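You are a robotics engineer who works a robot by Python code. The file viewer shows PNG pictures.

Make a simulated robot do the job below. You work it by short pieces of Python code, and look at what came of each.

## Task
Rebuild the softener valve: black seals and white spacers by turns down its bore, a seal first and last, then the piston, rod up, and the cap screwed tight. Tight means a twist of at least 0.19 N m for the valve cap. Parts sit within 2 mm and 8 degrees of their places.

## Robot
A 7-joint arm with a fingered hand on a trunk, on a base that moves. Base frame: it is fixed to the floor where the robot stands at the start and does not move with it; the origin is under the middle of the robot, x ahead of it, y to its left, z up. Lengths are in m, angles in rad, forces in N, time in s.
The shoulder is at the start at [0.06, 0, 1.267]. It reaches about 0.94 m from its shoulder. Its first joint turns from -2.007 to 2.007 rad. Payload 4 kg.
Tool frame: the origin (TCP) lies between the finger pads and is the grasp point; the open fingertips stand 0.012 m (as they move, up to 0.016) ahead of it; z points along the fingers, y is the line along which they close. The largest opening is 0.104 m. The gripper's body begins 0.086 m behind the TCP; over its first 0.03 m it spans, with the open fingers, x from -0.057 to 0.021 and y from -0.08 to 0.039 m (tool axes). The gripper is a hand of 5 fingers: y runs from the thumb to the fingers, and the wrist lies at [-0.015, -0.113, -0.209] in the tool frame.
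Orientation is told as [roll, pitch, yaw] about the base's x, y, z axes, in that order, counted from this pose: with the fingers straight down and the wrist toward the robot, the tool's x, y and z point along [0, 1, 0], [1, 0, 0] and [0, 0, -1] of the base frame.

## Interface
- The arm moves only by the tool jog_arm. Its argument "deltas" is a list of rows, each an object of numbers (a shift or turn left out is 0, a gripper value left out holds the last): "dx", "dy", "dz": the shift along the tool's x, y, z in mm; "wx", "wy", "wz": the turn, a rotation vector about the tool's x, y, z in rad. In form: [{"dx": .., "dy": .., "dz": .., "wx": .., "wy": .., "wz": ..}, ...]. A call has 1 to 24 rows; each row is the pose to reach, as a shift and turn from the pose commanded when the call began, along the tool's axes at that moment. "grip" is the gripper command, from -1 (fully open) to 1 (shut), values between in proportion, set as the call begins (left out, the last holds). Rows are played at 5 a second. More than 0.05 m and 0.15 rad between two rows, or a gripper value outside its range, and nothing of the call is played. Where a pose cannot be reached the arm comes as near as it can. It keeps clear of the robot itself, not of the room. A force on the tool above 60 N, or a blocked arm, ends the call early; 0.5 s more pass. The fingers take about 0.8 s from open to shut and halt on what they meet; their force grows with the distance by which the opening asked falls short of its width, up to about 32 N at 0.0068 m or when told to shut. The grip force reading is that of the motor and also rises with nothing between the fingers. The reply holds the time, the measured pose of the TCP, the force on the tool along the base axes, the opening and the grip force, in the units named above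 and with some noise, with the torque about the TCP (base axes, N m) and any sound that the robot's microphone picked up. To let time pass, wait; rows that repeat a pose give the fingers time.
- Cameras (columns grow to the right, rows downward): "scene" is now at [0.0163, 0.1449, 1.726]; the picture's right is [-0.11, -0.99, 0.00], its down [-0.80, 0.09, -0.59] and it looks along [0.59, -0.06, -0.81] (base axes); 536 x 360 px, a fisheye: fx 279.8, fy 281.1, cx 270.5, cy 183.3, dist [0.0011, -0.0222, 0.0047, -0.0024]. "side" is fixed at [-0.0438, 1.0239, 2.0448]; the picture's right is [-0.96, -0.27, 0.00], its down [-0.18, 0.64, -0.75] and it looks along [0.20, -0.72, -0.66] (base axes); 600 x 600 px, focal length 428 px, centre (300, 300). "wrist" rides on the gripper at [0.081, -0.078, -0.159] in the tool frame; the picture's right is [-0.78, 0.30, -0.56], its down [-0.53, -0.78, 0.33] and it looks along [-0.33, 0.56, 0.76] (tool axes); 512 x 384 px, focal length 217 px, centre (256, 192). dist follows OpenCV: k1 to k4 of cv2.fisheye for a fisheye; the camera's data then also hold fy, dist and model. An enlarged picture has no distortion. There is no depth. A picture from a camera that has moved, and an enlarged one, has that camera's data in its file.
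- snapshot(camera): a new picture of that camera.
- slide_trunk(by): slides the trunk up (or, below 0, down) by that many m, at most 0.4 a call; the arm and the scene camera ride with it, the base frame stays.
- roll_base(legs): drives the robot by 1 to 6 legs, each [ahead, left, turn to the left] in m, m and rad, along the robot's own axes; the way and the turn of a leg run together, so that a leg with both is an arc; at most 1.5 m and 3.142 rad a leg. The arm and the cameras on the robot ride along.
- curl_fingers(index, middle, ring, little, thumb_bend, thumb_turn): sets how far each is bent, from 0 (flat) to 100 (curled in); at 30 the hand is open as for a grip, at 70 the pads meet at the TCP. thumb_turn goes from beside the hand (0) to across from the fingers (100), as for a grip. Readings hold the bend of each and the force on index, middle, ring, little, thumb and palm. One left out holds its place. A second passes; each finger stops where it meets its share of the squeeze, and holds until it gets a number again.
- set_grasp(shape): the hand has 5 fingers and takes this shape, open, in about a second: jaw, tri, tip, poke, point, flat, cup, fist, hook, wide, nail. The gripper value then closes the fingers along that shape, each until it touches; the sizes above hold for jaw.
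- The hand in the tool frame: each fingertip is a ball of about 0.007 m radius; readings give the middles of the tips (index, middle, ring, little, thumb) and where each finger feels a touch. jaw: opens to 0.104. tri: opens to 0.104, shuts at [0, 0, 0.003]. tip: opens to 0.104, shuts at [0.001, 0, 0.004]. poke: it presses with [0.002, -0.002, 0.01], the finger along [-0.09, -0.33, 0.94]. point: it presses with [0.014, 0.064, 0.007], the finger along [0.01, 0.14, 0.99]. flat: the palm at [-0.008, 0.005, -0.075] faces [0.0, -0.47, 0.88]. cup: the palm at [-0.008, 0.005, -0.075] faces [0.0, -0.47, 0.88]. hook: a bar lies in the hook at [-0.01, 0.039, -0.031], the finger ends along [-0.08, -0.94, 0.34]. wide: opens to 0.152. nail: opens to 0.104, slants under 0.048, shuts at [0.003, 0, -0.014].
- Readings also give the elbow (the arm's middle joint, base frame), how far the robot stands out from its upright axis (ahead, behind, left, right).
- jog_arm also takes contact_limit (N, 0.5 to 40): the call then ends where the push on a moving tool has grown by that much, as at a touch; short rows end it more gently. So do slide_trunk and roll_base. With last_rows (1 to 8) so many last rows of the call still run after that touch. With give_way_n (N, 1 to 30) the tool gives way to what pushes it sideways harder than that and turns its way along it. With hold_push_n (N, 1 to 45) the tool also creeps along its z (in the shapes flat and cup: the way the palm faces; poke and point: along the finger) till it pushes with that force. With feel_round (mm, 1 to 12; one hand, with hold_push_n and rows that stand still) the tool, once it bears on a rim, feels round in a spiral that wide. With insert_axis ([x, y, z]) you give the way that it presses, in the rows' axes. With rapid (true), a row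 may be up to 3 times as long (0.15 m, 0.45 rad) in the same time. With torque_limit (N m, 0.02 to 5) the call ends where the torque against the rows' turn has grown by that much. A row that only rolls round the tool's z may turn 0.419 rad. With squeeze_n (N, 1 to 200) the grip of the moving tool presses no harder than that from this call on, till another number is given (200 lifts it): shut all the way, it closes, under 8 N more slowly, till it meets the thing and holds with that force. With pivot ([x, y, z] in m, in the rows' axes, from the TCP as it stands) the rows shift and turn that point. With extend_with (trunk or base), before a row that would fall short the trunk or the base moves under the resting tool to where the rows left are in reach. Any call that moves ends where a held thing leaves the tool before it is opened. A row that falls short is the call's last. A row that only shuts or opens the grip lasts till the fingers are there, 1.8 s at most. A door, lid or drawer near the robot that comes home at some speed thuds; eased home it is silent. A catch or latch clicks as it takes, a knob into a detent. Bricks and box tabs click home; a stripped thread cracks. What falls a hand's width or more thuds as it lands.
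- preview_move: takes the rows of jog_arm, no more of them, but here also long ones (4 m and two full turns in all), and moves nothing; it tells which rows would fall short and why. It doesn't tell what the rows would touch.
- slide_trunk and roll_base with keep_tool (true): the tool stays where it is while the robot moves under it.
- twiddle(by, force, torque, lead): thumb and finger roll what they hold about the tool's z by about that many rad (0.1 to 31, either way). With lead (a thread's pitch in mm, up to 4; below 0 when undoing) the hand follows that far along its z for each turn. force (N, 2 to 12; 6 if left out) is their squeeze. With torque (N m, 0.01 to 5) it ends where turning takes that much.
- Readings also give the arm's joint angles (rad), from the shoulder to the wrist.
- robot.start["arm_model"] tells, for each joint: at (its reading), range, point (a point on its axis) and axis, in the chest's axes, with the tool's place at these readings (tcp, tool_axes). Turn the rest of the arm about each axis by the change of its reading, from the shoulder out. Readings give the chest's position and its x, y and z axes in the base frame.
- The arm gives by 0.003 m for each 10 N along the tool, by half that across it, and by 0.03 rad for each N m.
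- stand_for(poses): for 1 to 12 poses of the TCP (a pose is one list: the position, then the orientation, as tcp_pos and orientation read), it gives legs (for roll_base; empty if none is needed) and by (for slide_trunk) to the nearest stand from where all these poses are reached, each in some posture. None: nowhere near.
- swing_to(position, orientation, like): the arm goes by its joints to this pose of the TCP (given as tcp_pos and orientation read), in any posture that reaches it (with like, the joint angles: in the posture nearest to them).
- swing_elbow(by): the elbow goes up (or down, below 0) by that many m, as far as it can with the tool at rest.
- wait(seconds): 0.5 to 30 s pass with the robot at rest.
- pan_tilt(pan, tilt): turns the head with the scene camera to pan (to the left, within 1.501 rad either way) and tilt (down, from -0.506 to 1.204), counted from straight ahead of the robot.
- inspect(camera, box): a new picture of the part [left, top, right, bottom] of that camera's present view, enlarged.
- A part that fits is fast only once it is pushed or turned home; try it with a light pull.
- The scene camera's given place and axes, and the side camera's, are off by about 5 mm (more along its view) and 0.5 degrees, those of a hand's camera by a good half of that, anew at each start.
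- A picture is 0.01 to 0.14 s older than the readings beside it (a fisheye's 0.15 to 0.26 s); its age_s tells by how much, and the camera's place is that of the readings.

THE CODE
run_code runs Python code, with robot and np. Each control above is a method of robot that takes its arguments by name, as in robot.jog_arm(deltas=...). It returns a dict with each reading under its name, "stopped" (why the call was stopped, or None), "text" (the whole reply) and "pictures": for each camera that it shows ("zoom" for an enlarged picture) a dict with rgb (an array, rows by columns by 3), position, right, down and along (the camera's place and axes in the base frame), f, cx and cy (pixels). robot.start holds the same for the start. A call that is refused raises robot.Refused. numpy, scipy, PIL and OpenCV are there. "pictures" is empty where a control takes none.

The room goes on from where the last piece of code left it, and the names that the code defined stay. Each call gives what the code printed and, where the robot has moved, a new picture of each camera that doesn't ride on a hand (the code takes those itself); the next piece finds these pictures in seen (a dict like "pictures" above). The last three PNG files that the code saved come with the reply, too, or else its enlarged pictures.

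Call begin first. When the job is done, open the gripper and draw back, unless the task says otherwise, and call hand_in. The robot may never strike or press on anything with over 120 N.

Request:
begin()

```text
The code runs in /workdir/runs/start0.
clock: 0.0
tcp_pos: [0.4327, -0.1837, 1.248]
orientation: [0.0, 0.0, 0.0]
wrist_force: [-0.5, 0.5, 0.2]
moment: [-0.02, -0.01, -0.02]
width: 0.1036
grasp_force: 0.1
shape: jaw
bend: [30.0, 30.0, 30.0, 30.0, 30.0, 97.0]
finger forces: [0.0, 0.0, 0.0, 0.1, 0.0, 0.0]
fingertips: [[0.0062, 0.0582, 0.0025], [-0.0111, 0.0588, 0.0046], [-0.0276, 0.0591, -0.0002], [-0.0429, 0.0578, -0.0198], [0.0004, -0.0587, 0.0018]]
joint angles: [0.641, 0.042, -0.017, 2.002, 0.641, 0.665, -1.082]
elbow: [0.0702, -0.008, 1.6216]
trunk travel left (down, up): [-0.847, 0.143]
robot x, y, heading: [0.0019, 0.0009, -0.003]
stands out: [0.509, 0.276, 0.276, 0.276]
chest position: [0.0023, -0.0001, 1.2672]
chest axes: [[1.0, 0.0, -0.0007], [0.0, 1.0, -0.0002], [0.0007, 0.0002, 1.0]]
head pan, tilt: [-0.108, 0.935]
at 0 s; pictures: scene, side
```

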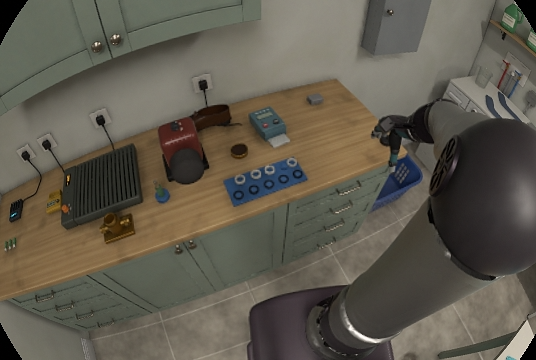

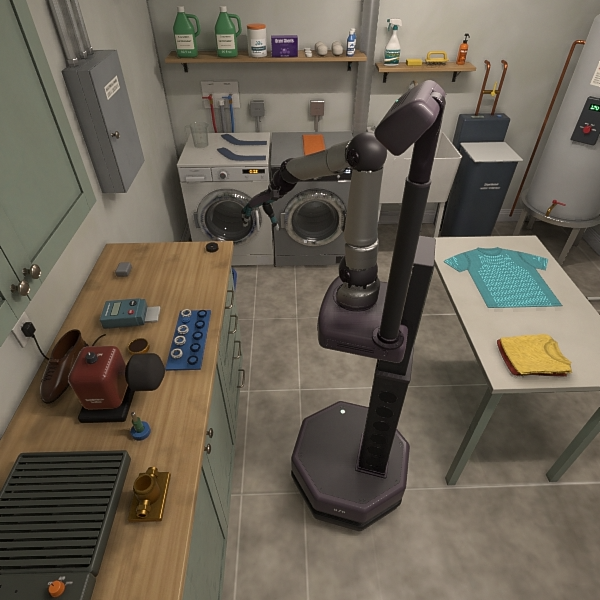

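```python
from PIL import Image
import cv2, json
print(robot.start.keys())
for k,v in robot.start['pictures'].items():
    print(k,{a:b for a,b in v.items() if a!='rgb'})
print(robot.start['arm_model'])
def save(p,name,s=1):
    im=Image.fromarray(p['rgb'] if isinstance(p,dict) else p)
    if s!=1: im=im.resize((int(im.width*s),int(im.height*s)),Image.LANCZOS)
    im.save(name)
r1=robot.inspect(camera='side',box=[110,400,210,530]); 
r2=robot.inspect(camera='side',box=[130,290,230,390]);
r3=robot.inspect(camera='side',box=[170,210,250,290]);
print(r1['text'])
for i,r in enumerate([r1,r2,r3]):
    p=r['pictures']['zoom']; print(p['rgb'].shape,{a:b for a,b in p.items() if a!='rgb'}); save(p,f'z{i}.png')
```

```text
dict_keys(['stopped', 'text', 'clock', 'tcp_pos', 'orientation', 'wrist_force', 'moment', 'width', 'grasp_force', 'shape', 'bend', 'finger forces', 'fingertips', 'joint angles', 'elbow', 'trunk travel left (down, up)', 'robot x, y, heading', 'stands out', 'chest position', 'chest axes', 'head pan, tilt', 'pictures', 'arm_model'])
scene {'position': array([0.0163, 0.1449, 1.726 ]), 'right': array([-1.089e-01, -9.941e-01,  2.000e-04]), 'down': array([-0.8004,  0.0875, -0.593 ]), 'along': array([ 0.5895, -0.0648, -0.8052]), 'f': 279.8, 'cx': 270.5, 'cy': 183.3, 'fy': 281.1, 'dist': array([ 0.0011, -0.0222,  0.0047, -0.0024]), 'model': 'fisheye', 'age_s': 0.243}
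wrist {'position': array([ 0.3539, -0.1032,  1.4073]), 'right': array([ 0.2968, -0.7765,  0.5558]), 'down': array([-0.7769, -0.5349, -0.3323]), 'along': array([ 0.5552, -0.3332, -0.762 ]), 'f': 216.9, 'cx': 256.0, 'cy': 192.0, 'age_s': 0.028}
side {'position': array([-0.0438,  1.0239,  2.0448]), 'right': array([-0.9639, -0.2662,  0.    ]), 'down': array([-0.1764,  0.6388, -0.7489]), 'along': array([ 0.1994, -0.7219, -0.6627]), 'f': 427.8, 'cx': 300.0, 'cy': 300.0, 'age_s': 0.075}
{'at': [0.64071, 0.04136, -0.01676, 2.00154, 0.64036, 0.6641, -1.08263], 'range': [[-1.95477, 1.95477], [-0.31416, 2.70526], [-2.56563, 2.56563], [0.03491, 2.6529], [-2.86234, 2.86234], [-2.00713, 2.00713], [-3.00197, 3.00197]], 'point': [[0.0592, -0.0002, -0.0998], [0.0591, -0.0002, 0.0002], [0.0626, -0.0028, 0.1051], [0.0705, -0.009, 0.3499], [0.1495, -0.0699, 0.299], [0.3173, -0.1995, 0.1908], [0.3595, -0.1995, 0.1349]], 'axis': [[0.0007, 0.0002, -1.0], [0.5978, 0.8017, 0.0005], [0.0325, -0.0249, 0.9992], [0.611, 0.7916, -0.0001], [0.7051, -0.5443, -0.4545], [0.705, 0.469, 0.532], [0.6023, 0.0001, -0.7982]], 'slides': [False, False, False, False, False, False, False], 'tcp': [0.4309, -0.1844, -0.0184], 'tool_axes': [[0.0, 1.0, 0.0002], [1.0, 0.0, 0.0006], [0.0006, 0.0002, -1.0]]}
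4.62 times; it has an f, cx and cy of its own
(600, 600, 3) {'position': array([-0.0438,  1.0239,  2.0448]), 'right': array([-0.9639, -0.2662,  0.    ]), 'down': array([-0.1764,  0.6388, -0.7489]), 'along': array([ 0.1994, -0.7219, -0.6627]), 'f': 1974.6, 'cx': 946.2, 'cy': -461.5, 'age_s': 0.075}
(600, 600, 3) {'position': array([-0.0438,  1.0239,  2.0448]), 'right': array([-0.9639, -0.2662,  0.    ]), 'down': array([-0.1764,  0.6388, -0.7489]), 'along': array([ 0.1994, -0.7219, -0.6627]), 'f': 2567.0, 'cx': 1020.0, 'cy': 60.0, 'age_s': 0.075}
(600, 600, 3) {'position': array([-0.0438,  1.0239,  2.0448]), 'right': array([-0.9639, -0.2662,  0.    ]), 'down': array([-0.1764,  0.6388, -0.7489]), 'along': array([ 0.1994, -0.7219, -0.6627]), 'f': 3208.7, 'cx': 975.0, 'cy': 675.0, 'age_s': 0.075}
at 0 s; pictures: z0.png, z1.png, z2.png
```

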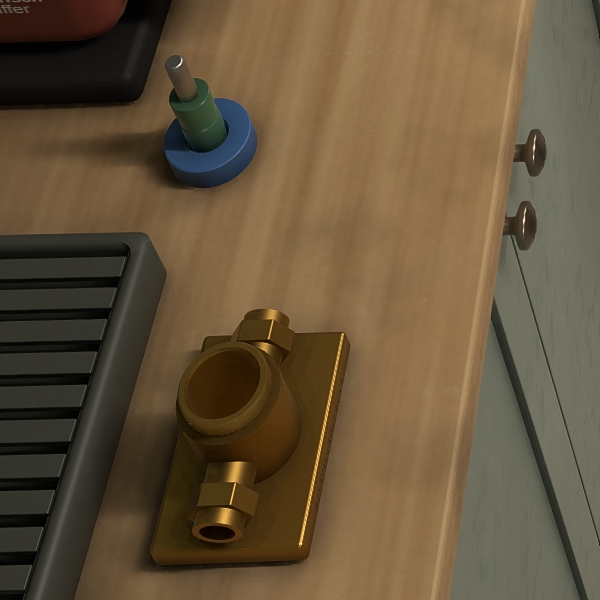

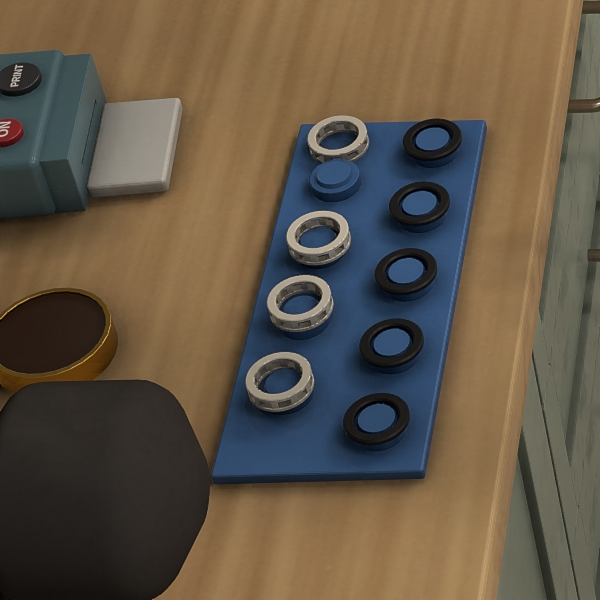

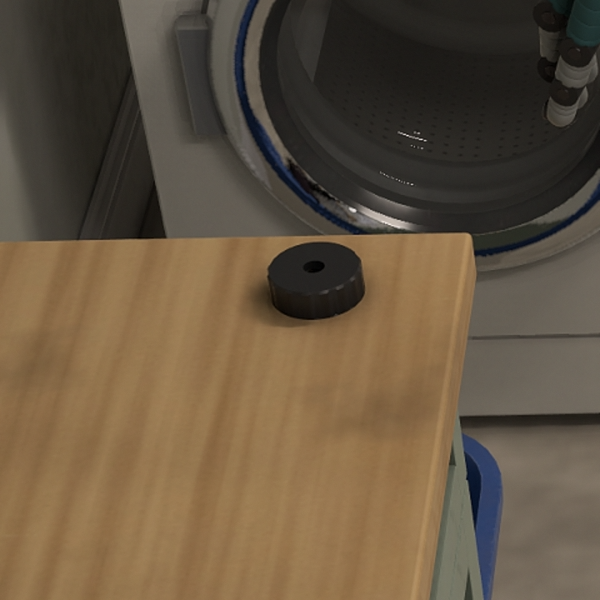

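```python
side1,side2,side3=[r['pictures']['zoom'] for r in (r1,r2,r3)]
s1=robot.inspect(camera='scene',box=[90,170,190,250])['pictures']['zoom']
s2=robot.inspect(camera='scene',box=[215,140,315,220])['pictures']['zoom']
s3=robot.inspect(camera='scene',box=[340,90,440,180])['pictures']['zoom']
for i,p in enumerate([s1,s2,s3]):
    print(p['rgb'].shape,{a:b for a,b in p.items() if a!='rgb'}); save(p,f'z{i}.png')
```

```text
(536, 536, 3) {'position': array([0.0163, 0.1449, 1.726 ]), 'right': array([-1.089e-01, -9.941e-01,  2.000e-04]), 'down': array([-0.8004,  0.0875, -0.593 ]), 'along': array([ 0.5895, -0.0648, -0.8052]), 'f': 1118.5, 'cx': 866.9, 'cy': 139.4, 'age_s': 0.243}
(536, 536, 3) {'position': array([0.0163, 0.1449, 1.726 ]), 'right': array([-1.089e-01, -9.941e-01,  2.000e-04]), 'down': array([-0.8004,  0.0875, -0.593 ]), 'along': array([ 0.5895, -0.0648, -0.8052]), 'f': 1471.0, 'cx': 297.8, 'cy': 285.6, 'age_s': 0.243}
(536, 536, 3) {'position': array([0.0163, 0.1449, 1.726 ]), 'right': array([-1.089e-01, -9.941e-01,  2.000e-04]), 'down': array([-0.8004,  0.0875, -0.593 ]), 'along': array([ 0.5895, -0.0648, -0.8052]), 'f': 1127.5, 'cx': -286.4, 'cy': 499.7, 'age_s': 0.243}
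at 0 s; pictures: z0.png, z1.png, z2.png
```

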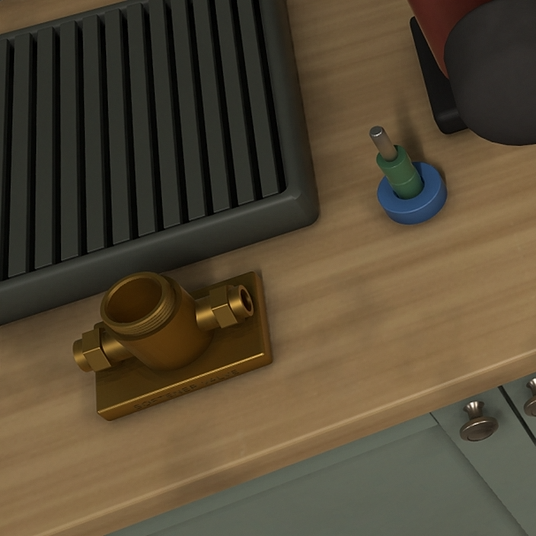

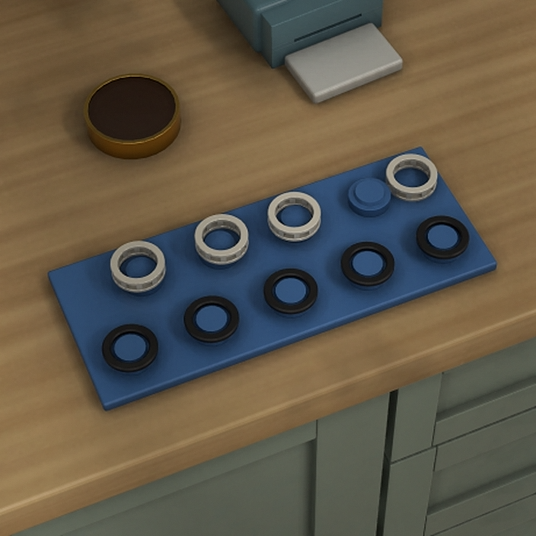

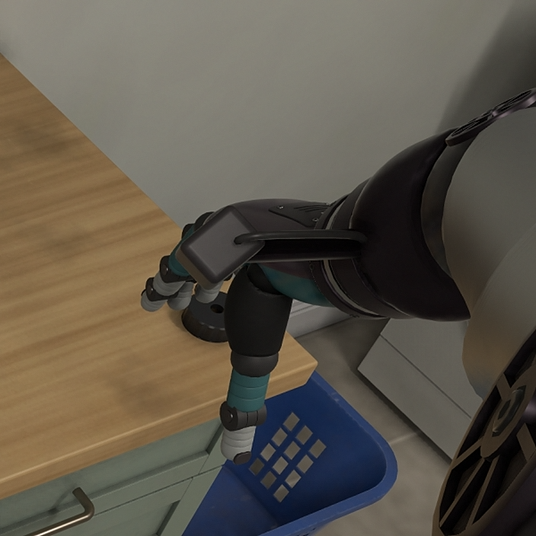

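```python
np.set_printoptions(precision=4,suppress=True,linewidth=150)
def ray(p,u,v):
    x=(u-p['cx'])/p['f']; y=(v-p['cy'])/p.get('fy',p['f'])
    if p.get('model')=='fisheye':
        q=cv2.fisheye.undistortPoints(np.array([[[x,y]]],float),np.eye(3),np.array(p['dist'],float))[0,0]; x,y=q
    d=x*np.array(p['right'])+y*np.array(p['down'])+np.array(p['along'])
    return np.array(p['position'],float),d/np.linalg.norm(d)
def tri(*obs):
    A=np.zeros((3,3));b=np.zeros(3);R=[]
    for p,u,v in obs:
        o,d=ray(p,u,v);M=np.eye(3)-np.outer(d,d);A+=M;b+=M@o;R.append((o,M))
    X=np.linalg.solve(A,b)
    return X,[round(float(np.linalg.norm(M@(X-o))),4) for o,M in R]
def onz(p,u,v,z):
    o,d=ray(p,u,v);return o+d*(z-o[2])/d[2]
def proj(p,X):
    X=np.array(X,float)-p['position']
    x,y,z=X@p['right'],X@p['down'],X@p['along']
    return np.stack([p['cx']+p['f']*x/z,p['cy']+p['f']*y/z],-1)
print('bore',tri((side1,224,386),(s1,134,299)))
print('rod top',tri((side1,175,62),(s1,377,131)))
print('plate corner',tri((side1,306,548),(s1,98,413)),tri((side1,347,335),(s1,268,352)))
for a,b in zip([(376,418),(392,342),(406,270),(419,203),(432,138)],[(130,346),(211,317),(291,289),(368,262),(443,235)]):
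    print('seal',tri((side2,*a),(s2,*b)))
for a,b in zip([(280,376),(300,300),(319,233),(338,133)],[(138,262),(221,235),(294,212),(411,173)]):
    print('spacer',tri((side2,*a),(s2,*b)))
print('peg',tri((side2,335,172),(s2,369,190)))
print('mat',tri((side2,424,472),(s2,107,405)),tri((side2,486,121),(s2,495,264)),tri((side2,214,477),(s2,49,272)))
print('cap',tri((side3,314,266),(s3,217,309)))
print('corner',tri((side3,472,236),(s3,317,362)))
```

```text
bore (array([0.4717, 0.6453, 0.9823]), [0.0012, 0.0012])
rod top (array([0.5982, 0.4799, 1.0007]), [0.0005, 0.0005])
plate corner (array([0.4135, 0.6899, 0.9161]), [0.0019, 0.0019]) (array([0.4525, 0.5734, 0.9129]), [0.0025, 0.0025])
seal (array([0.5665, 0.1955, 0.9227]), [0.0008, 0.0008])
seal (array([0.5828, 0.1409, 0.924 ]), [0.0009, 0.0009])
seal (array([0.6002, 0.0854, 0.9241]), [0.0007, 0.0007])
seal (array([0.6177, 0.0305, 0.9238]), [0.0006, 0.0006])
seal (array([ 0.6343, -0.0243,  0.9252]), [0.0005, 0.0005])
spacer (array([0.6298, 0.1868, 0.93  ]), [0.0007, 0.0007])
spacer (array([0.6473, 0.1289, 0.9294]), [0.0009, 0.0009])
spacer (array([0.6609, 0.0768, 0.9311]), [0.0007, 0.0007])
spacer (array([ 0.6925, -0.0109,  0.9265]), [0.0002, 0.0002])
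peg (array([0.679 , 0.0214, 0.9264]), [0.0007, 0.0007])
mat (array([0.5313, 0.2133, 0.9076]), [0.0014, 0.0014]) (array([ 0.6137, -0.0581,  0.9145]), [0.0002, 0.0002]) (array([0.6427, 0.2497, 0.9098]), [0.0013, 0.0013])
cap (array([ 0.7826, -0.4481,  0.9285]), [0.0009, 0.0009])
corner (array([ 0.7151, -0.5303,  0.911 ]), [0.0007, 0.0007])
at 0 s; pictures: none, as the robot has not moved
```

```python
from scipy.spatial.transform import Rotation as Rot
R0=np.array([[0,1,0],[1,0,0],[0,0,-1]],float).T
def Rof(o): return Rot.from_euler('xyz',o).as_matrix()@R0
def Oof(R): return Rot.from_matrix(R@R0.T).as_euler('xyz')
last=dict(robot.start)
LOG=[]
def upd(r):
    global last
    if 'tcp_pos' in r: last=r; LOG.append({k:v for k,v in r.items() if k!='pictures'})
    return r
def pose(r=None):
    r=r or last
    return np.array(r['tcp_pos'],float),Rof(r['orientation'])
def brief(r=None):
    r=r or last
    print('t',r['clock'],'p',np.array(r['tcp_pos']),'o',np.array(r['orientation']),'F',r['wrist_force'],'M',r['moment'],'w',r['width'],'g',r['grasp_force'],'ff',r.get('finger forces'),'STOP' if r['stopped'] else '',r['stopped'] or '')
def row(d=(0,0,0),w=(0,0,0)):
    return dict(dx=float(d[0]*1000),dy=float(d[1]*1000),dz=float(d[2]*1000),wx=float(w[0]),wy=float(w[1]),wz=float(w[2]))
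def grip(g,n=3,**k):
    return upd(robot.jog_arm(deltas=[row()]*n,grip=float(g),**k))
for sh in ['tip','tri','nail','jaw']:
    r=upd(robot.set_grasp(shape=sh)); print(sh,r['width'],r['bend']); print(np.array(r['fingertips']))
    for g in [0,0.3]:
        r=grip(g); print(g,r['width'],r['bend']); print(np.array(r['fingertips']))
print(r['text'])
print(r['pictures'].keys())
```

```text
tip 0.1033 [31.0, 90.0, 92.0, 92.0, 30.0, 97.0]
[[ 0.0011  0.0579  0.0035]
 [-0.0083 -0.0041 -0.0419]
 [-0.0245 -0.0074 -0.0493]
 [-0.0371 -0.0076 -0.0561]
 [ 0.0004 -0.0587  0.0018]]
0 0.0516 [49.0, 93.0, 95.0, 96.0, 51.0, 100.0]
[[-0.0001  0.033   0.0034]
 [-0.0084 -0.0037 -0.0475]
 [-0.0249 -0.0067 -0.0556]
 [-0.0361 -0.0085 -0.0611]
 [ 0.0003 -0.0343  0.0028]]
0.3 0.0329 [56.0, 93.0, 95.0, 96.0, 58.0, 100.0]
[[ 0.0006  0.0246  0.0041]
 [-0.0084 -0.0037 -0.0475]
 [-0.0249 -0.0067 -0.0556]
 [-0.0366 -0.0077 -0.0627]
 [-0.0008 -0.0259  0.0025]]
tri 0.0961 [30.0, 33.0, 95.0, 96.0, 33.0, 98.0]
[[ 0.0098  0.0586  0.0025]
 [-0.0093  0.0555  0.0047]
 [-0.0249 -0.0067 -0.0556]
 [-0.0366 -0.0077 -0.0627]
 [-0.0001 -0.0594  0.0021]]
0 0.0512 [50.0, 50.0, 95.0, 96.0, 50.0, 100.0]
[[ 0.0087  0.0328  0.0047]
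 [-0.0087  0.0341  0.0026]
 [-0.0249 -0.0067 -0.0556]
 [-0.0372 -0.008  -0.0612]
 [ 0.0004 -0.0343  0.0033]]
0.3 0.0339 [56.0, 56.0, 95.0, 96.0, 57.0, 100.0]
[[ 0.0089  0.0248  0.0038]
 [-0.0099  0.0248  0.004 ]
 [-0.0249 -0.0067 -0.0556]
 [-0.0354 -0.0076 -0.0622]
 [-0.0003 -0.0248  0.0023]]
nail 0.0979 [30.0, 91.0, 95.0, 96.0, 34.0, 98.0]
[[ 0.001   0.0578  0.0017]
 [-0.0096 -0.0034 -0.0436]
 [-0.0249 -0.0067 -0.0556]
 [-0.0354 -0.0076 -0.0622]
 [-0.0004 -0.0576  0.0017]]
0 0.0515 [57.0, 93.0, 95.0, 96.0, 38.0, 100.0]
[[-0.0002  0.0329 -0.0119]
 [-0.0073 -0.0036 -0.0481]
 [-0.0249 -0.0067 -0.0556]
 [-0.0354 -0.0076 -0.0622]
 [ 0.0004 -0.0338 -0.0123]]
0.3 0.036 [67.0, 93.0, 95.0, 96.0, 47.0, 100.0]
[[ 0.0014  0.0253 -0.0147]
 [-0.0082 -0.0036 -0.047 ]
 [-0.0249 -0.0067 -0.0556]
 [-0.0354 -0.0076 -0.0622]
 [ 0.0019 -0.0263 -0.0141]]
jaw 0.097 [31.0, 35.0, 35.0, 42.0, 32.0, 99.0]
[[ 0.0055  0.0563  0.0032]
 [-0.0104  0.0513  0.0039]
 [-0.0278  0.0512  0.0012]
 [-0.0428  0.0462 -0.0143]
 [ 0.001  -0.0575  0.0025]]
0 0.0516 [50.0, 50.0, 50.0, 50.0, 50.0, 100.0]
[[ 0.0049  0.0325  0.004 ]
 [-0.0109  0.0323  0.0038]
 [-0.0275  0.0336 -0.0006]
 [-0.0421  0.0353 -0.0119]
 [-0.0004 -0.034   0.0026]]
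0.3 0.0345 [56.0, 56.0, 56.0, 56.0, 57.0, 100.0]
[[ 0.006   0.0244  0.0046]
 [-0.0111  0.0252  0.0037]
 [-0.0272  0.0264  0.0004]
 [-0.0433  0.027  -0.0118]
 [-0.0008 -0.0259  0.003 ]]
clock: 17.1
tcp_pos: [0.4323, -0.184, 1.2482]
orientation: [0.0, 0.002, 0.0]
wrist_force: [0.8, -0.3, 0.8]
mean force: [0.12, -0.07, -0.07]
moment: [0.0, 0.05, -0.03]
width: 0.0345
grasp_force: 0.1
shape: jaw
bend: [56.0, 56.0, 56.0, 56.0, 57.0, 100.0]
finger forces: [0.1, 0.1, 0.0, 0.0, 0.0, 0.1]
fingertips: [[0.006, 0.0244, 0.0046], [-0.0111, 0.0252, 0.0037], [-0.0272, 0.0264, 0.0004], [-0.0433, 0.027, -0.0118], [-0.0008, -0.0259, 0.003]]
joint angles: [0.641, 0.04, -0.017, 2.002, 0.639, 0.667, -1.082]
elbow: [0.0692, -0.0085, 1.6164]
joints allow a turn about the tool's z of: [0.349, -2.967]
trunk travel left (down, up): [-0.847, 0.143]
robot x, y, heading: [0.0019, 0.0009, -0.003]
stands out: [0.494, 0.276, 0.276, 0.276]
chest position: [0.0022, -0.0001, 1.2672]
chest axes: [[1.0, 0.0, -0.0007], [0.0, 1.0, -0.0002], [0.0007, 0.0002, 1.0]]
head pan, tilt: [-0.108, 0.935]
dict_keys([])
at 17 s; pictures: scene, side
```

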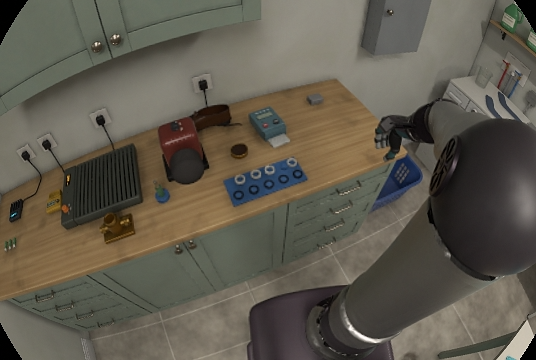

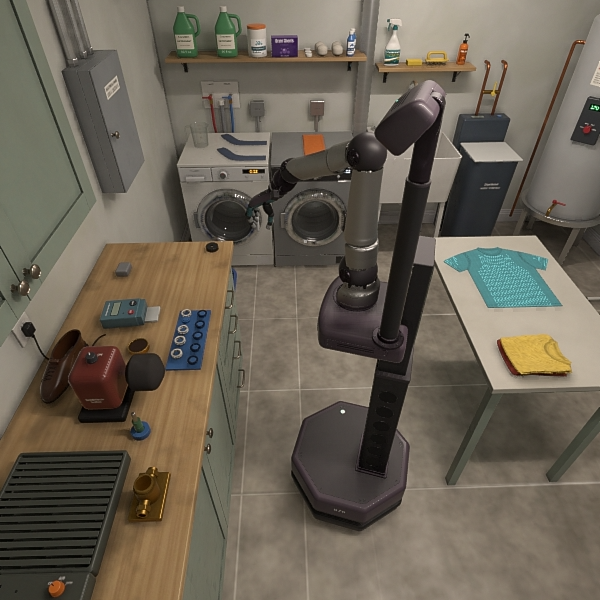

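```python
def rel(p,R,frm=None):
    p0,Rc=frm or pose()
    return Rc.T@(np.array(p)-p0), Rot.from_matrix(Rc.T@R).as_rotvec()
def prev(p,o):
    d,w=rel(p,Rof(o))
    r=robot.preview_move(deltas=[row(d,w)])
    return r['text']
for name,p in [('valve',[0.472,0.645,0.985]),('valve up',[0.472,0.645,1.10]),('seal1',[0.5665,0.1955,0.92]),('sp4',[0.6925,-0.011,0.92]),('piston',[0.598,0.48,0.99]),('cap',[0.7826,-0.448,0.92])]:
    for yaw in [-0.5,0,0.3,0.8,1.3]:
        print(name,yaw,prev(p,[0,0,yaw]).replace('\n',' | '))
```

```text
e 0.141 m ahead and 0.141 to the left; with extend_with the robot looks for a place from which the rows are in reach) | fingertips at the last pose, as now bent (base frame): [[0.497, 0.638, 0.981], [0.489, 0.623, 0.981], [0.482, 0.609, 0.985], [0.476, 0.594, 0.997], [0.449, 0.657, 0.982]]
valve 0 every row is in reach | fingertips at the last pose, as now bent (base frame): [[0.497, 0.651, 0.981], [0.497, 0.634, 0.981], [0.498, 0.618, 0.985], [0.5, 0.602, 0.997], [0.446, 0.645, 0.982]]
valve 0.3 every row is in reach | fingertips at the last pose, as now bent (base frame): [[0.494, 0.658, 0.981], [0.499, 0.642, 0.981], [0.505, 0.627, 0.985], [0.511, 0.612, 0.997], [0.447, 0.637, 0.982]]
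valve 0.8 every row is in reach | fingertips at the last pose, as now bent (base frame): [[0.485, 0.667, 0.981], [0.497, 0.655, 0.981], [0.509, 0.645, 0.985], [0.522, 0.635, 0.997], [0.454, 0.626, 0.982]]
valve 1.3 every row is in reach | fingertips at the last pose, as now bent (base frame): [[0.473, 0.67, 0.981], [0.489, 0.666, 0.981], [0.505, 0.663, 0.985], [0.521, 0.66, 0.997], [0.465, 0.62, 0.982]]
valve up -0.5 would fall short: row 1 (row 1: joint 4 at its end (1 is at the shoulder); short by 0.054 m and 0.035 rad; no clear posture reaches the last pose from here; it does with the base 0.141 m ahead and 0.141 to the left; it does with the tool turned by [0.454, -0.244, 0.0] rad about the base axes; with extend_with the robot looks for a place from which the rows are in reach) | fingertips at the last pose, as now bent (base frame): [[0.497, 0.638, 1.096], [0.488, 0.623, 1.096], [0.482, 0.609, 1.1], [0.476, 0.594, 1.112], [0.449, 0.657, 1.097]]
valve up 0 every row is in reach | fingertips at the last pose, as now bent (base frame): [[0.497, 0.651, 1.096], [0.497, 0.634, 1.096], [0.498, 0.618, 1.1], [0.5, 0.602, 1.112], [0.446, 0.645, 1.097]]
valve up 0.3 every row is in reach | fingertips at the last pose, as now bent (base frame): [[0.494, 0.658, 1.096], [0.499, 0.642, 1.096], [0.505, 0.627, 1.1], [0.511, 0.612, 1.112], [0.447, 0.637, 1.097]]
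valve up 0.8 every row is in reach | fingertips at the last pose, as now bent (base frame): [[0.485, 0.667, 1.096], [0.497, 0.655, 1.096], [0.509, 0.645, 1.1], [0.522, 0.635, 1.112], [0.454, 0.626, 1.097]]
valve up 1.3 every row is in reach | fingertips at the last pose, as now bent (base frame): [[0.473, 0.67, 1.096], [0.489, 0.666, 1.096], [0.505, 0.663, 1.1], [0.521, 0.66, 1.112], [0.465, 0.62, 1.097]]
seal1 -0.5 every row is in reach | fingertips at the last pose, as now bent (base frame): [[0.591, 0.189, 0.917], [0.583, 0.174, 0.917], [0.577, 0.159, 0.921], [0.571, 0.144, 0.933], [0.544, 0.208, 0.917]]
seal1 0 every row is in reach | fingertips at the last pose, as now bent (base frame): [[0.592, 0.201, 0.917], [0.592, 0.184, 0.917], [0.593, 0.168, 0.921], [0.595, 0.152, 0.933], [0.541, 0.195, 0.917]]
seal1 0.3 every row is in reach | fingertips at the last pose, as now bent (base frame): [[0.589, 0.208, 0.917], [0.594, 0.192, 0.917], [0.599, 0.177, 0.921], [0.606, 0.162, 0.933], [0.542, 0.188, 0.917]]
seal1 0.8 every row is in reach | fingertips at the last pose, as now bent (base frame): [[0.58, 0.217, 0.917], [0.592, 0.206, 0.917], [0.604, 0.195, 0.921], [0.617, 0.185, 0.933], [0.549, 0.177, 0.918]]
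seal1 1.3 every row is in reach | fingertips at the last pose, as now bent (base frame): [[0.568, 0.221, 0.917], [0.584, 0.216, 0.917], [0.6, 0.213, 0.921], [0.616, 0.211, 0.933], [0.56, 0.17, 0.918]]
sp4 -0.5 every row is in reach | fingertips at the last pose, as now bent (base frame): [[0.717, -0.018, 0.917], [0.709, -0.033, 0.917], [0.703, -0.047, 0.921], [0.697, -0.062, 0.933], [0.67, 0.001, 0.918]]
sp4 0 every row is in reach | fingertips at the last pose, as now bent (base frame): [[0.718, -0.005, 0.917], [0.718, -0.022, 0.917], [0.719, -0.038, 0.921], [0.721, -0.054, 0.933], [0.667, -0.011, 0.918]]
sp4 0.3 every row is in reach | fingertips at the last pose, as now bent (base frame): [[0.715, 0.002, 0.917], [0.72, -0.014, 0.917], [0.725, -0.029, 0.921], [0.732, -0.044, 0.933], [0.668, -0.019, 0.918]]
sp4 0.8 every row is in reach | fingertips at the last pose, as now bent (base frame): [[0.706, 0.011, 0.917], [0.718, -0.001, 0.917], [0.73, -0.011, 0.921], [0.743, -0.021, 0.933], [0.675, -0.03, 0.918]]
sp4 1.3 every row is in reach | fingertips at the last pose, as now bent (base frame): [[0.694, 0.014, 0.917], [0.71, 0.01, 0.917], [0.726, 0.007, 0.921], [0.742, 0.004, 0.933], [0.686, -0.036, 0.918]]
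piston -0.5 every row is in reach | fingertips at the last pose, as now bent (base frame): [[0.623, 0.473, 0.987], [0.615, 0.458, 0.987], [0.608, 0.444, 0.991], [0.602, 0.429, 1.003], [0.575, 0.492, 0.987]]
piston 0 every row is in reach | fingertips at the last pose, as now bent (base frame): [[0.623, 0.486, 0.987], [0.623, 0.469, 0.987], [0.624, 0.453, 0.991], [0.626, 0.437, 1.003], [0.572, 0.48, 0.987]]
piston 0.3 every row is in reach | fingertips at the last pose, as now bent (base frame): [[0.62, 0.493, 0.987], [0.625, 0.477, 0.987], [0.631, 0.462, 0.991], [0.637, 0.447, 1.003], [0.573, 0.472, 0.987]]
piston 0.8 every row is in reach | fingertips at the last pose, as now bent (base frame): [[0.611, 0.502, 0.987], [0.623, 0.49, 0.987], [0.635, 0.48, 0.991], [0.648, 0.47, 1.003], [0.58, 0.461, 0.988]]
piston 1.3 every row is in reach | fingertips at the last pose, as now bent (base frame): [[0.599, 0.505, 0.987], [0.615, 0.501, 0.987], [0.631, 0.498, 0.991], [0.647, 0.495, 1.003], [0.591, 0.455, 0.988]]
cap -0.5 would fall short: row 1 (row 1: joint 4 at its end (1 is at the shoulder); short by 0.058 m and 0.052 rad; no clear posture reaches the last pose from here; it does with the base 0.071 m ahead and -0.071 to the left and the trunk moved by -0.15; with extend_with the robot looks for a place from which the rows are in reach) | fingertips at the last pose, as now bent (base frame): [[0.808, -0.455, 0.917], [0.799, -0.47, 0.917], [0.793, -0.484, 0.921], [0.787, -0.499, 0.933], [0.76, -0.436, 0.918]]
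cap 0 would fall short: row 1 (row 1: joint 4 at its end (1 is at the shoulder); short by 0.086 m and 0.0 rad; no clear posture reaches the last pose from here; it does with the base 0.2 m ahead and 0.0 to the left; with extend_with the robot looks for a place from which the rows are in reach) | fingertips at the last pose, as now bent (base frame): [[0.808, -0.442, 0.917], [0.808, -0.459, 0.917], [0.809, -0.475, 0.921], [0.811, -0.491, 0.933], [0.757, -0.448, 0.918]]
cap 0.3 would fall short: row 1 (row 1: joint 4 at its end (1 is at the shoulder); short by 0.112 m and 0.052 rad; no clear posture reaches the last pose from here; it does with the base 0.141 m ahead and -0.141 to the left; with extend_with the robot looks for a place from which the rows are in reach) | fingertips at the last pose, as now bent (base frame): [[0.805, -0.435, 0.917], [0.81, -0.451, 0.917], [0.816, -0.466, 0.921], [0.822, -0.481, 0.933], [0.758, -0.456, 0.918]]
cap 0.8 would fall short: row 1 (row 1: joint 4 at its end (1 is at the shoulder); short by 0.154 m and 0.227 rad; no clear posture reaches the last pose from here; it does with the base 0.141 m ahead and -0.141 to the left and the trunk moved by -0.15; with extend_with the robot looks for a place from which the rows are in reach) | fingertips at the last pose, as now bent (base frame): [[0.796, -0.426, 0.917], [0.808, -0.438, 0.917], [0.82, -0.448, 0.921], [0.833, -0.458, 0.933], [0.765, -0.467, 0.918]]
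cap 1.3 would fall short: row 1 (row 1: joint 4 at its end (1 is at the shoulder); short by 0.191 m and 0.454 rad; no clear posture reaches the last pose from here; it does with the base 0.212 m ahead and -0.212 to the left; with extend_with the robot looks for a place from which the rows are in reach) | fingertips at the last pose, as now bent (base frame): [[0.784, -0.423, 0.917], [0.8, -0.427, 0.917], [0.816, -0.43, 0.921], [0.832, -0.433, 0.933], [0.776, -0.473, 0.918]]
at 17 s; pictures: scene, side
```

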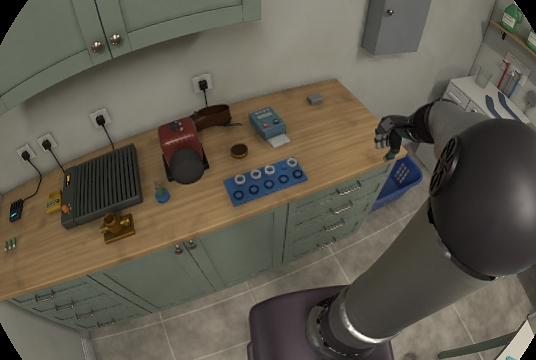

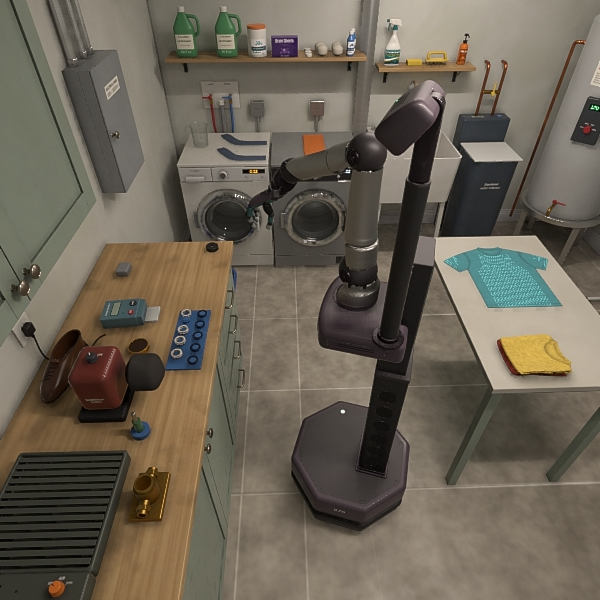

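```python
sc0=robot.start['pictures']['scene']; sd0=robot.start['pictures']['side']
print('buffer wheel',tri((sc0,186,166),(sd0,146,371)),'buffer knob',tri((sc0,177,123),(sd0,91,355)))
def path_rows(way,step=0.04,astep=0.12,hold=1):
    p0,Rc=pose(); rows=[]; pa,Ra=p0,Rc
    for p,R in way:
        p=np.array(p,float); w=Rot.from_matrix(Ra.T@R).as_rotvec()
        n=int(max(1,np.ceil(np.linalg.norm(p-pa)/step),np.ceil(np.linalg.norm(w)/astep)))
        for i in range(1,n+1):
            pi=pa+(p-pa)*i/n; Ri=Ra@Rot.from_rotvec(w*i/n).as_matrix()
            rows.append(row(*rel(pi,Ri,(p0,Rc))))
        pa,Ra=p,R
    return rows+[rows[-1]]*hold
def goto(p,o,step=0.04,astep=0.12,fix=1,tol=0.0006,**k):
    R=Rof(o) if np.shape(o)==(3,) else o
    for it in range(10):
        rows=path_rows([(p,R)],step,astep,hold=0)
        done=len(rows)<=23
        rows=rows[:23]; rows.append(rows[-1])
        r=upd(robot.jog_arm(deltas=rows,**k))
        if r['stopped']: print('STOPPED',r['stopped']); return r
        if done: break
    for it in range(fix):
        d,w=rel(p,R)
        if np.linalg.norm(d)<tol and np.linalg.norm(w)<0.005: break
        if np.linalg.norm(d)>0.01 or np.linalg.norm(w)>0.05: print('far off',d,w); print(r['text']); break
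        r=upd(robot.jog_arm(deltas=[row(d,w)]*2,**k))
    return r
def snap(cam='wrist'):
    r=robot.snapshot(camera=cam); return r['pictures'][cam]
def zoom(box,cam='wrist'):
    r=robot.inspect(camera=cam,box=[float(b) for b in box]); return r['pictures']['zoom']
upd(robot.set_grasp(shape='tip')); grip(-1)
r=goto([0.56,0.09,1.05],[0,0,0.3]); brief()
w=snap(); save(w,'w.png',2)
print({a:b for a,b in w.items() if a!='rgb'})
```

```text
buffer wheel (array([0.6177, 0.3592, 1.0399]), [0.0011, 0.0011]) buffer knob (array([0.7611, 0.3911, 1.1053]), [0.0026, 0.0026])
t 21.9 p [0.5601 0.09   1.049 ] o [ 0.002 -0.002  0.306] F [-0.4, -0.1, -0.2] M [0.01, 0.01, 0.0] w 0.1002 g 0.0 ff [0.0, 0.1, 0.0, 0.0, 0.0, 0.0]  
{'position': array([0.4618, 0.1434, 1.2075]), 'right': array([ 0.5156, -0.6538,  0.5538]), 'down': array([-0.5799, -0.7421, -0.3362]), 'along': array([ 0.6308, -0.1478, -0.7617]), 'f': 216.9, 'cx': 256.0, 'cy': 192.0, 'age_s': 0.053}
at 22 s; pictures: scene, side, w.png
```

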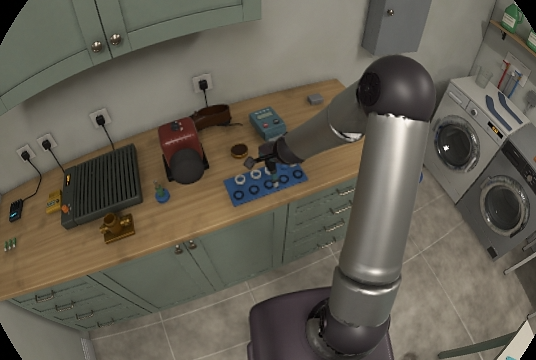

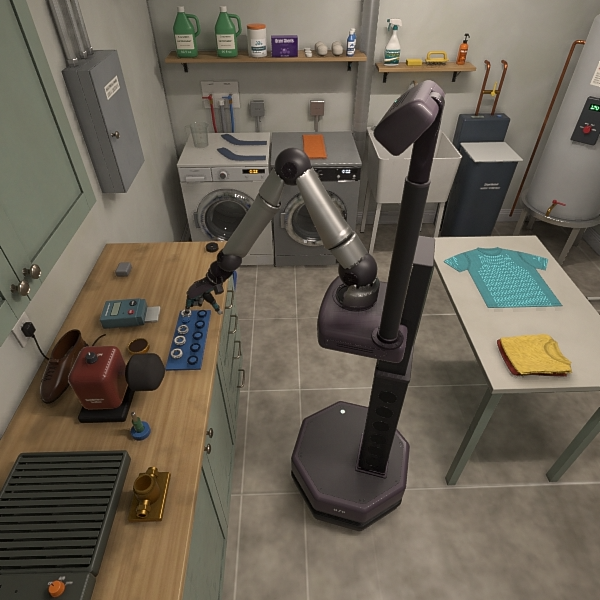

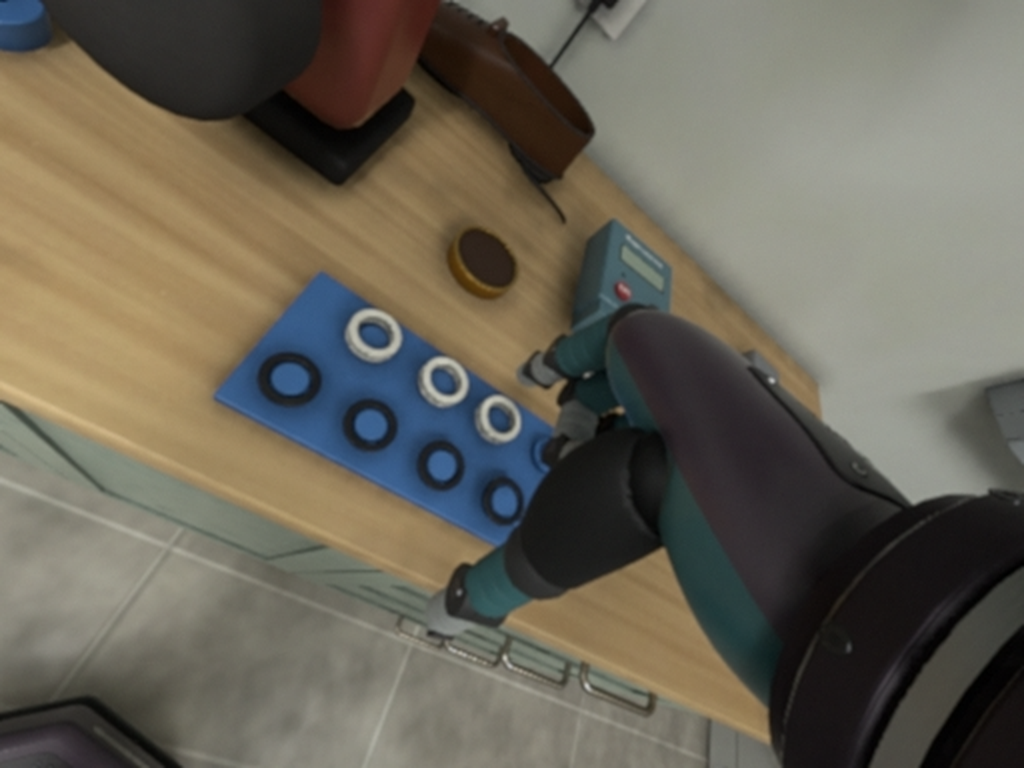

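```python
VIEWS=[]
def zat(X,half=43,cam='wrist',base=None):
    b=base or snap(cam)
    u,v=proj(b,X); H,W=b['rgb'].shape[:2]
    u=np.clip(u,half,W-half); v=np.clip(v,half,H-half)
    r=robot.inspect(camera=cam,box=[float(u-half),float(v-half),float(u+half),float(v+half)])
    z=r['pictures']['zoom']; z['tcp']=pose(); z['cam']=cam
    return z
r=goto([0.585,0.14,0.975],[0,0,0.3]); brief()
b=snap(); save(b,'w.png',2)
z1=zat([0.5665,0.1955,0.9227],base=b); z2=zat([0.6298,0.1868,0.93],base=b)
print(z1['rgb'].shape,z1['f'])
save(z1,'z1.png',2); save(z2,'z2.png',2)
print(robot.snapshot(camera='wrist').keys())
```

```text
t 23.7 p [0.584  0.1394 0.9736] o [ 0.004 -0.001  0.297] F [-1.2, -0.6, 0.1] M [0.0, 0.0, -0.03] w 0.1002 g 0.1 ff [0.1, 0.0, 0.1, 0.0, 0.0, 0.0]  
(384, 512, 3) 968.3
dict_keys(['stopped', 'text', 'taken', 'pictures'])
at 24 s; pictures: scene, side, w.png, z1.png, z2.png
```

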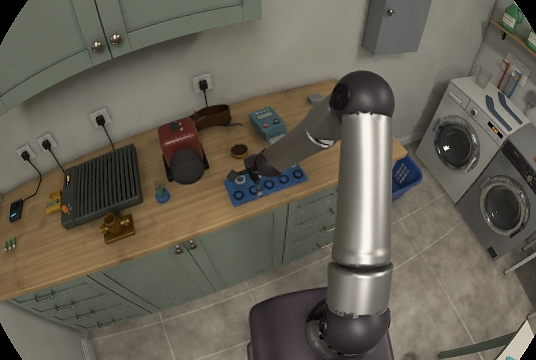

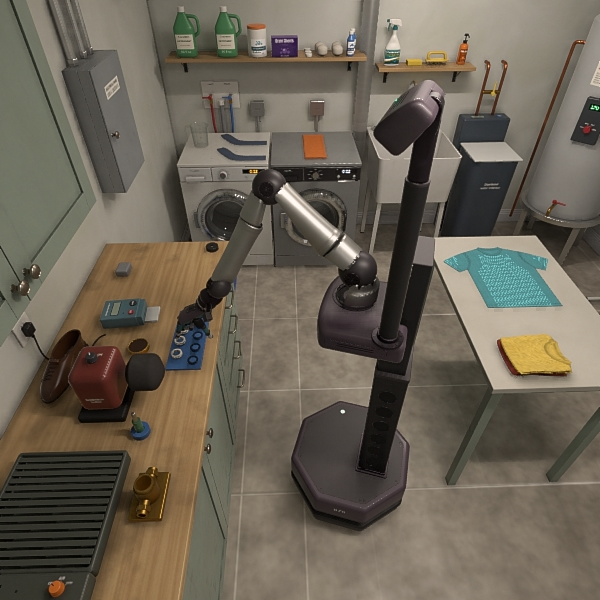

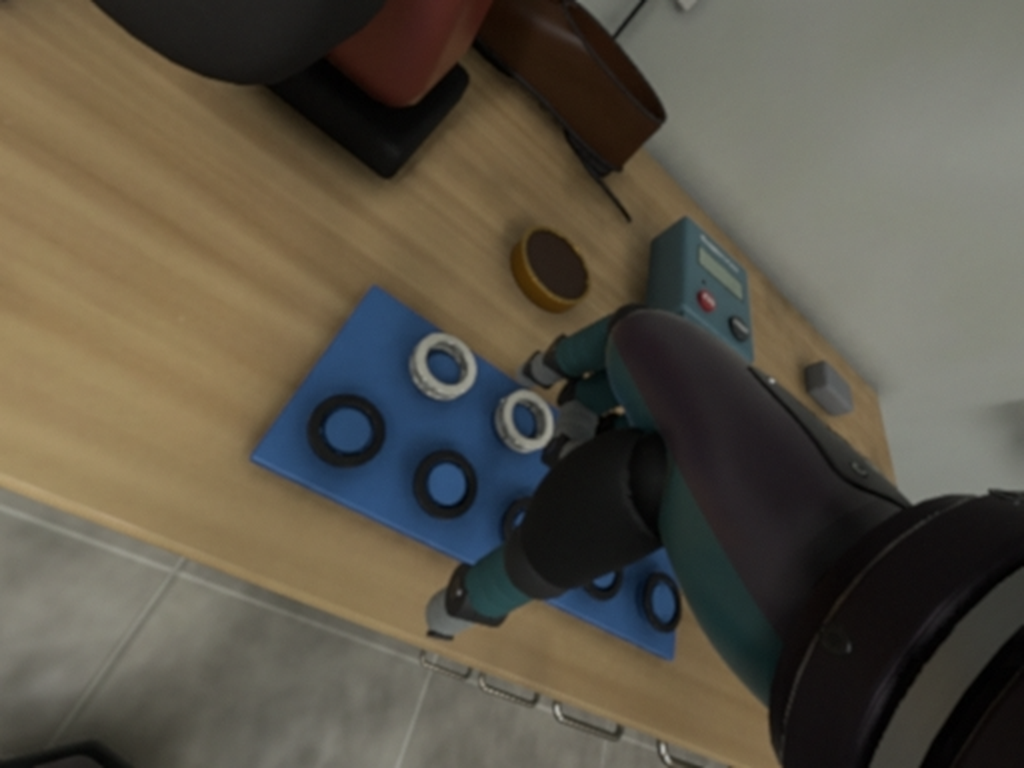

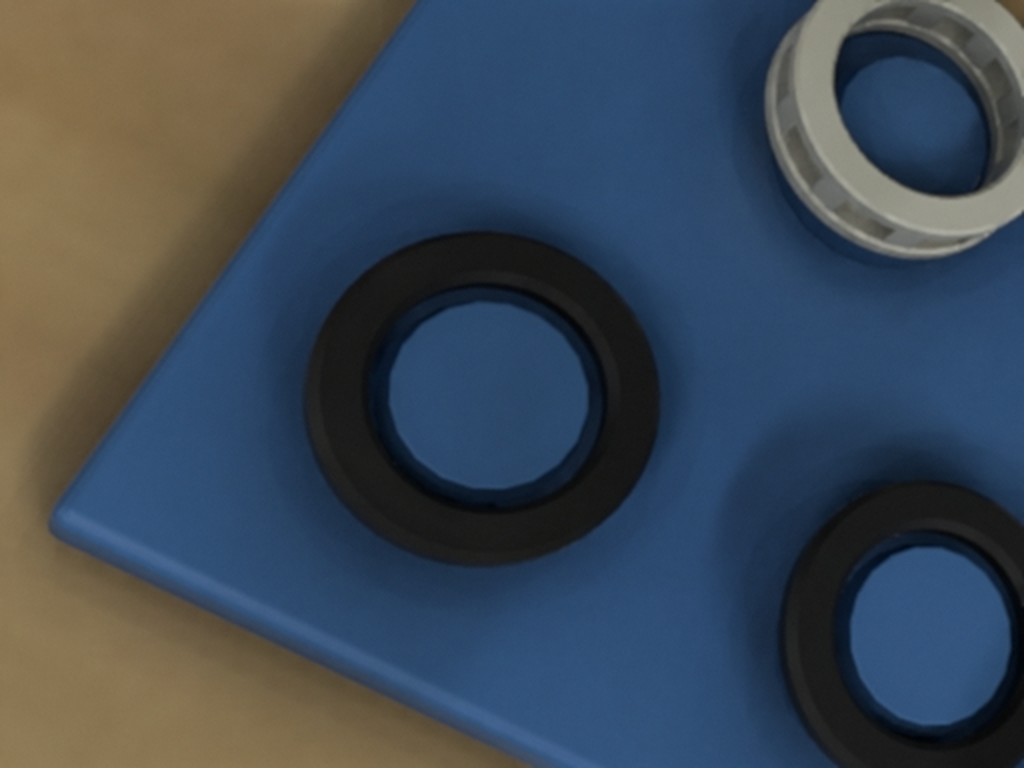

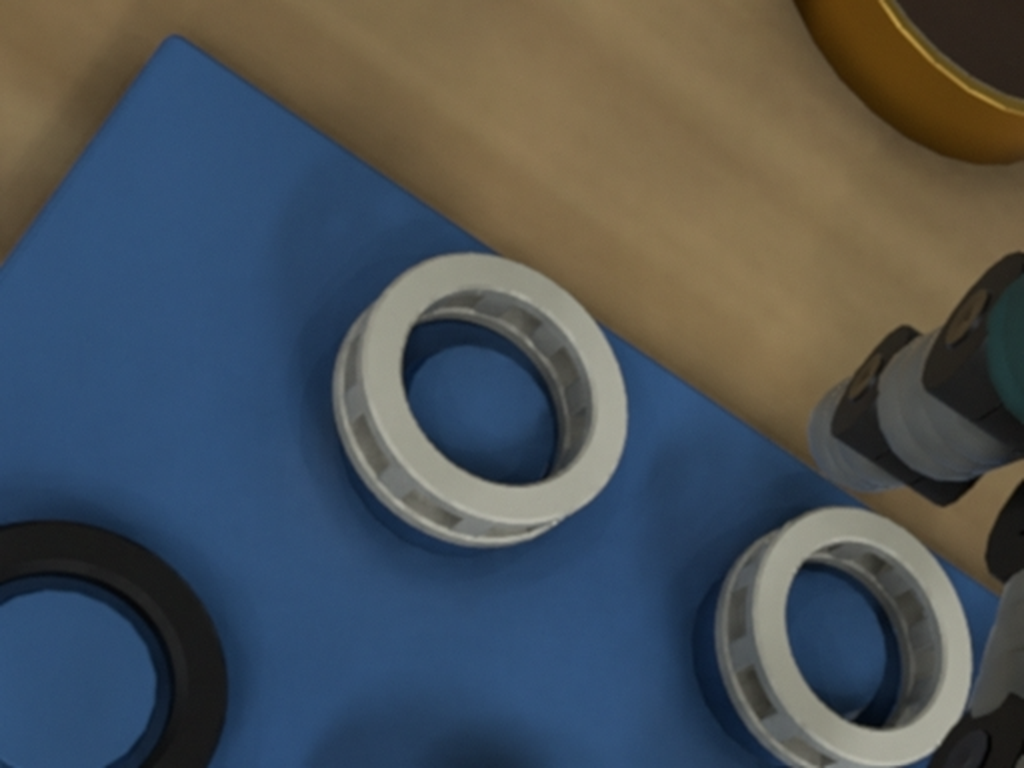

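```python
for i in range(4):
    r=upd(robot.wait(seconds=0.5)); b=snap()
    print(r['tcp_pos'],r['orientation'],b['position'],b['along'],b['right'])
for i in range(2):
    b=snap(); print(b['position'],b['along'],b['right'])
def camR(p): return np.array([p['right'],p['down'],p['along']]).T
p,R=pose(); print(R.T@(b['position']-p)); print((R.T@camR(b)).T)
w0=robot.start['pictures']['wrist'];p,R=pose(robot.start); print(R.T@(w0['position']-p)); print((R.T@camR(w0)).T)
print(r['text'])
```

```text
[0.5839, 0.1394, 0.9736] [0.004, -0.001, 0.297] [0.4858 0.1931 1.1337] [ 0.6282 -0.1549 -0.7625] [ 0.5111 -0.6568  0.5545]
[0.5839, 0.1394, 0.9736] [0.004, -0.001, 0.297] [0.4858 0.1931 1.1337] [ 0.6282 -0.1549 -0.7625] [ 0.5111 -0.6568  0.5545]
[0.5839, 0.1394, 0.9736] [0.004, -0.001, 0.297] [0.4858 0.1931 1.1337] [ 0.6282 -0.1549 -0.7626] [ 0.5111 -0.6568  0.5544]
[0.5839, 0.1394, 0.9736] [0.004, -0.001, 0.297] [0.4858 0.1931 1.1337] [ 0.6282 -0.1549 -0.7625] [ 0.5111 -0.6567  0.5545]
[0.4858 0.1931 1.1337] [ 0.6282 -0.1549 -0.7625] [ 0.5111 -0.6567  0.5545]
[0.4858 0.1931 1.1337] [ 0.6282 -0.1549 -0.7625] [ 0.5111 -0.6567  0.5545]
[ 0.0807 -0.0779 -0.1599]
[[-0.7753  0.2971 -0.5573]
 [-0.5353 -0.7773  0.3305]
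 [-0.335   0.5546  0.7617]]
[ 0.0805 -0.0788 -0.1593]
[[-0.7765  0.2968 -0.5558]
 [-0.5349 -0.7769  0.3323]
 [-0.3332  0.5552  0.762 ]]
clock: 25.8
tcp_pos: [0.5839, 0.1394, 0.9736]
orientation: [0.004, -0.001, 0.297]
wrist_force: [0.1, -0.6, -0.5]
mean force: [0.05, -0.06, -0.12]
moment: [0.02, 0.02, 0.01]
width: 0.1002
grasp_force: 0.0
shape: tip
bend: [32.0, 93.0, 95.0, 96.0, 30.0, 97.0]
finger forces: [0.0, 0.0, 0.0, 0.1, 0.0, 0.1]
fingertips: [[0.0008, 0.0555, 0.0044], [-0.0096, -0.0042, -0.0474], [-0.0251, -0.0072, -0.0561], [-0.0366, -0.0077, -0.0609], [0.0001, -0.0585, 0.0026]]
joint angles: [0.126, 0.923, 0.429, 1.798, 0.777, -0.253, -1.084]
elbow: [0.3386, -0.0316, 1.4802]
trunk travel left (down, up): [-0.847, 0.143]
robot x, y, heading: [0.0019, 0.0009, -0.003]
stands out: [0.647, 0.276, 0.276, 0.276]
chest position: [0.0026, 0.0011, 1.267]
chest axes: [[1.0, 0.0, -0.0018], [0.0, 1.0, -0.0008], [0.0018, 0.0008, 1.0]]
head pan, tilt: [-0.108, 0.935]
at 26 s; pictures: scene, side
```

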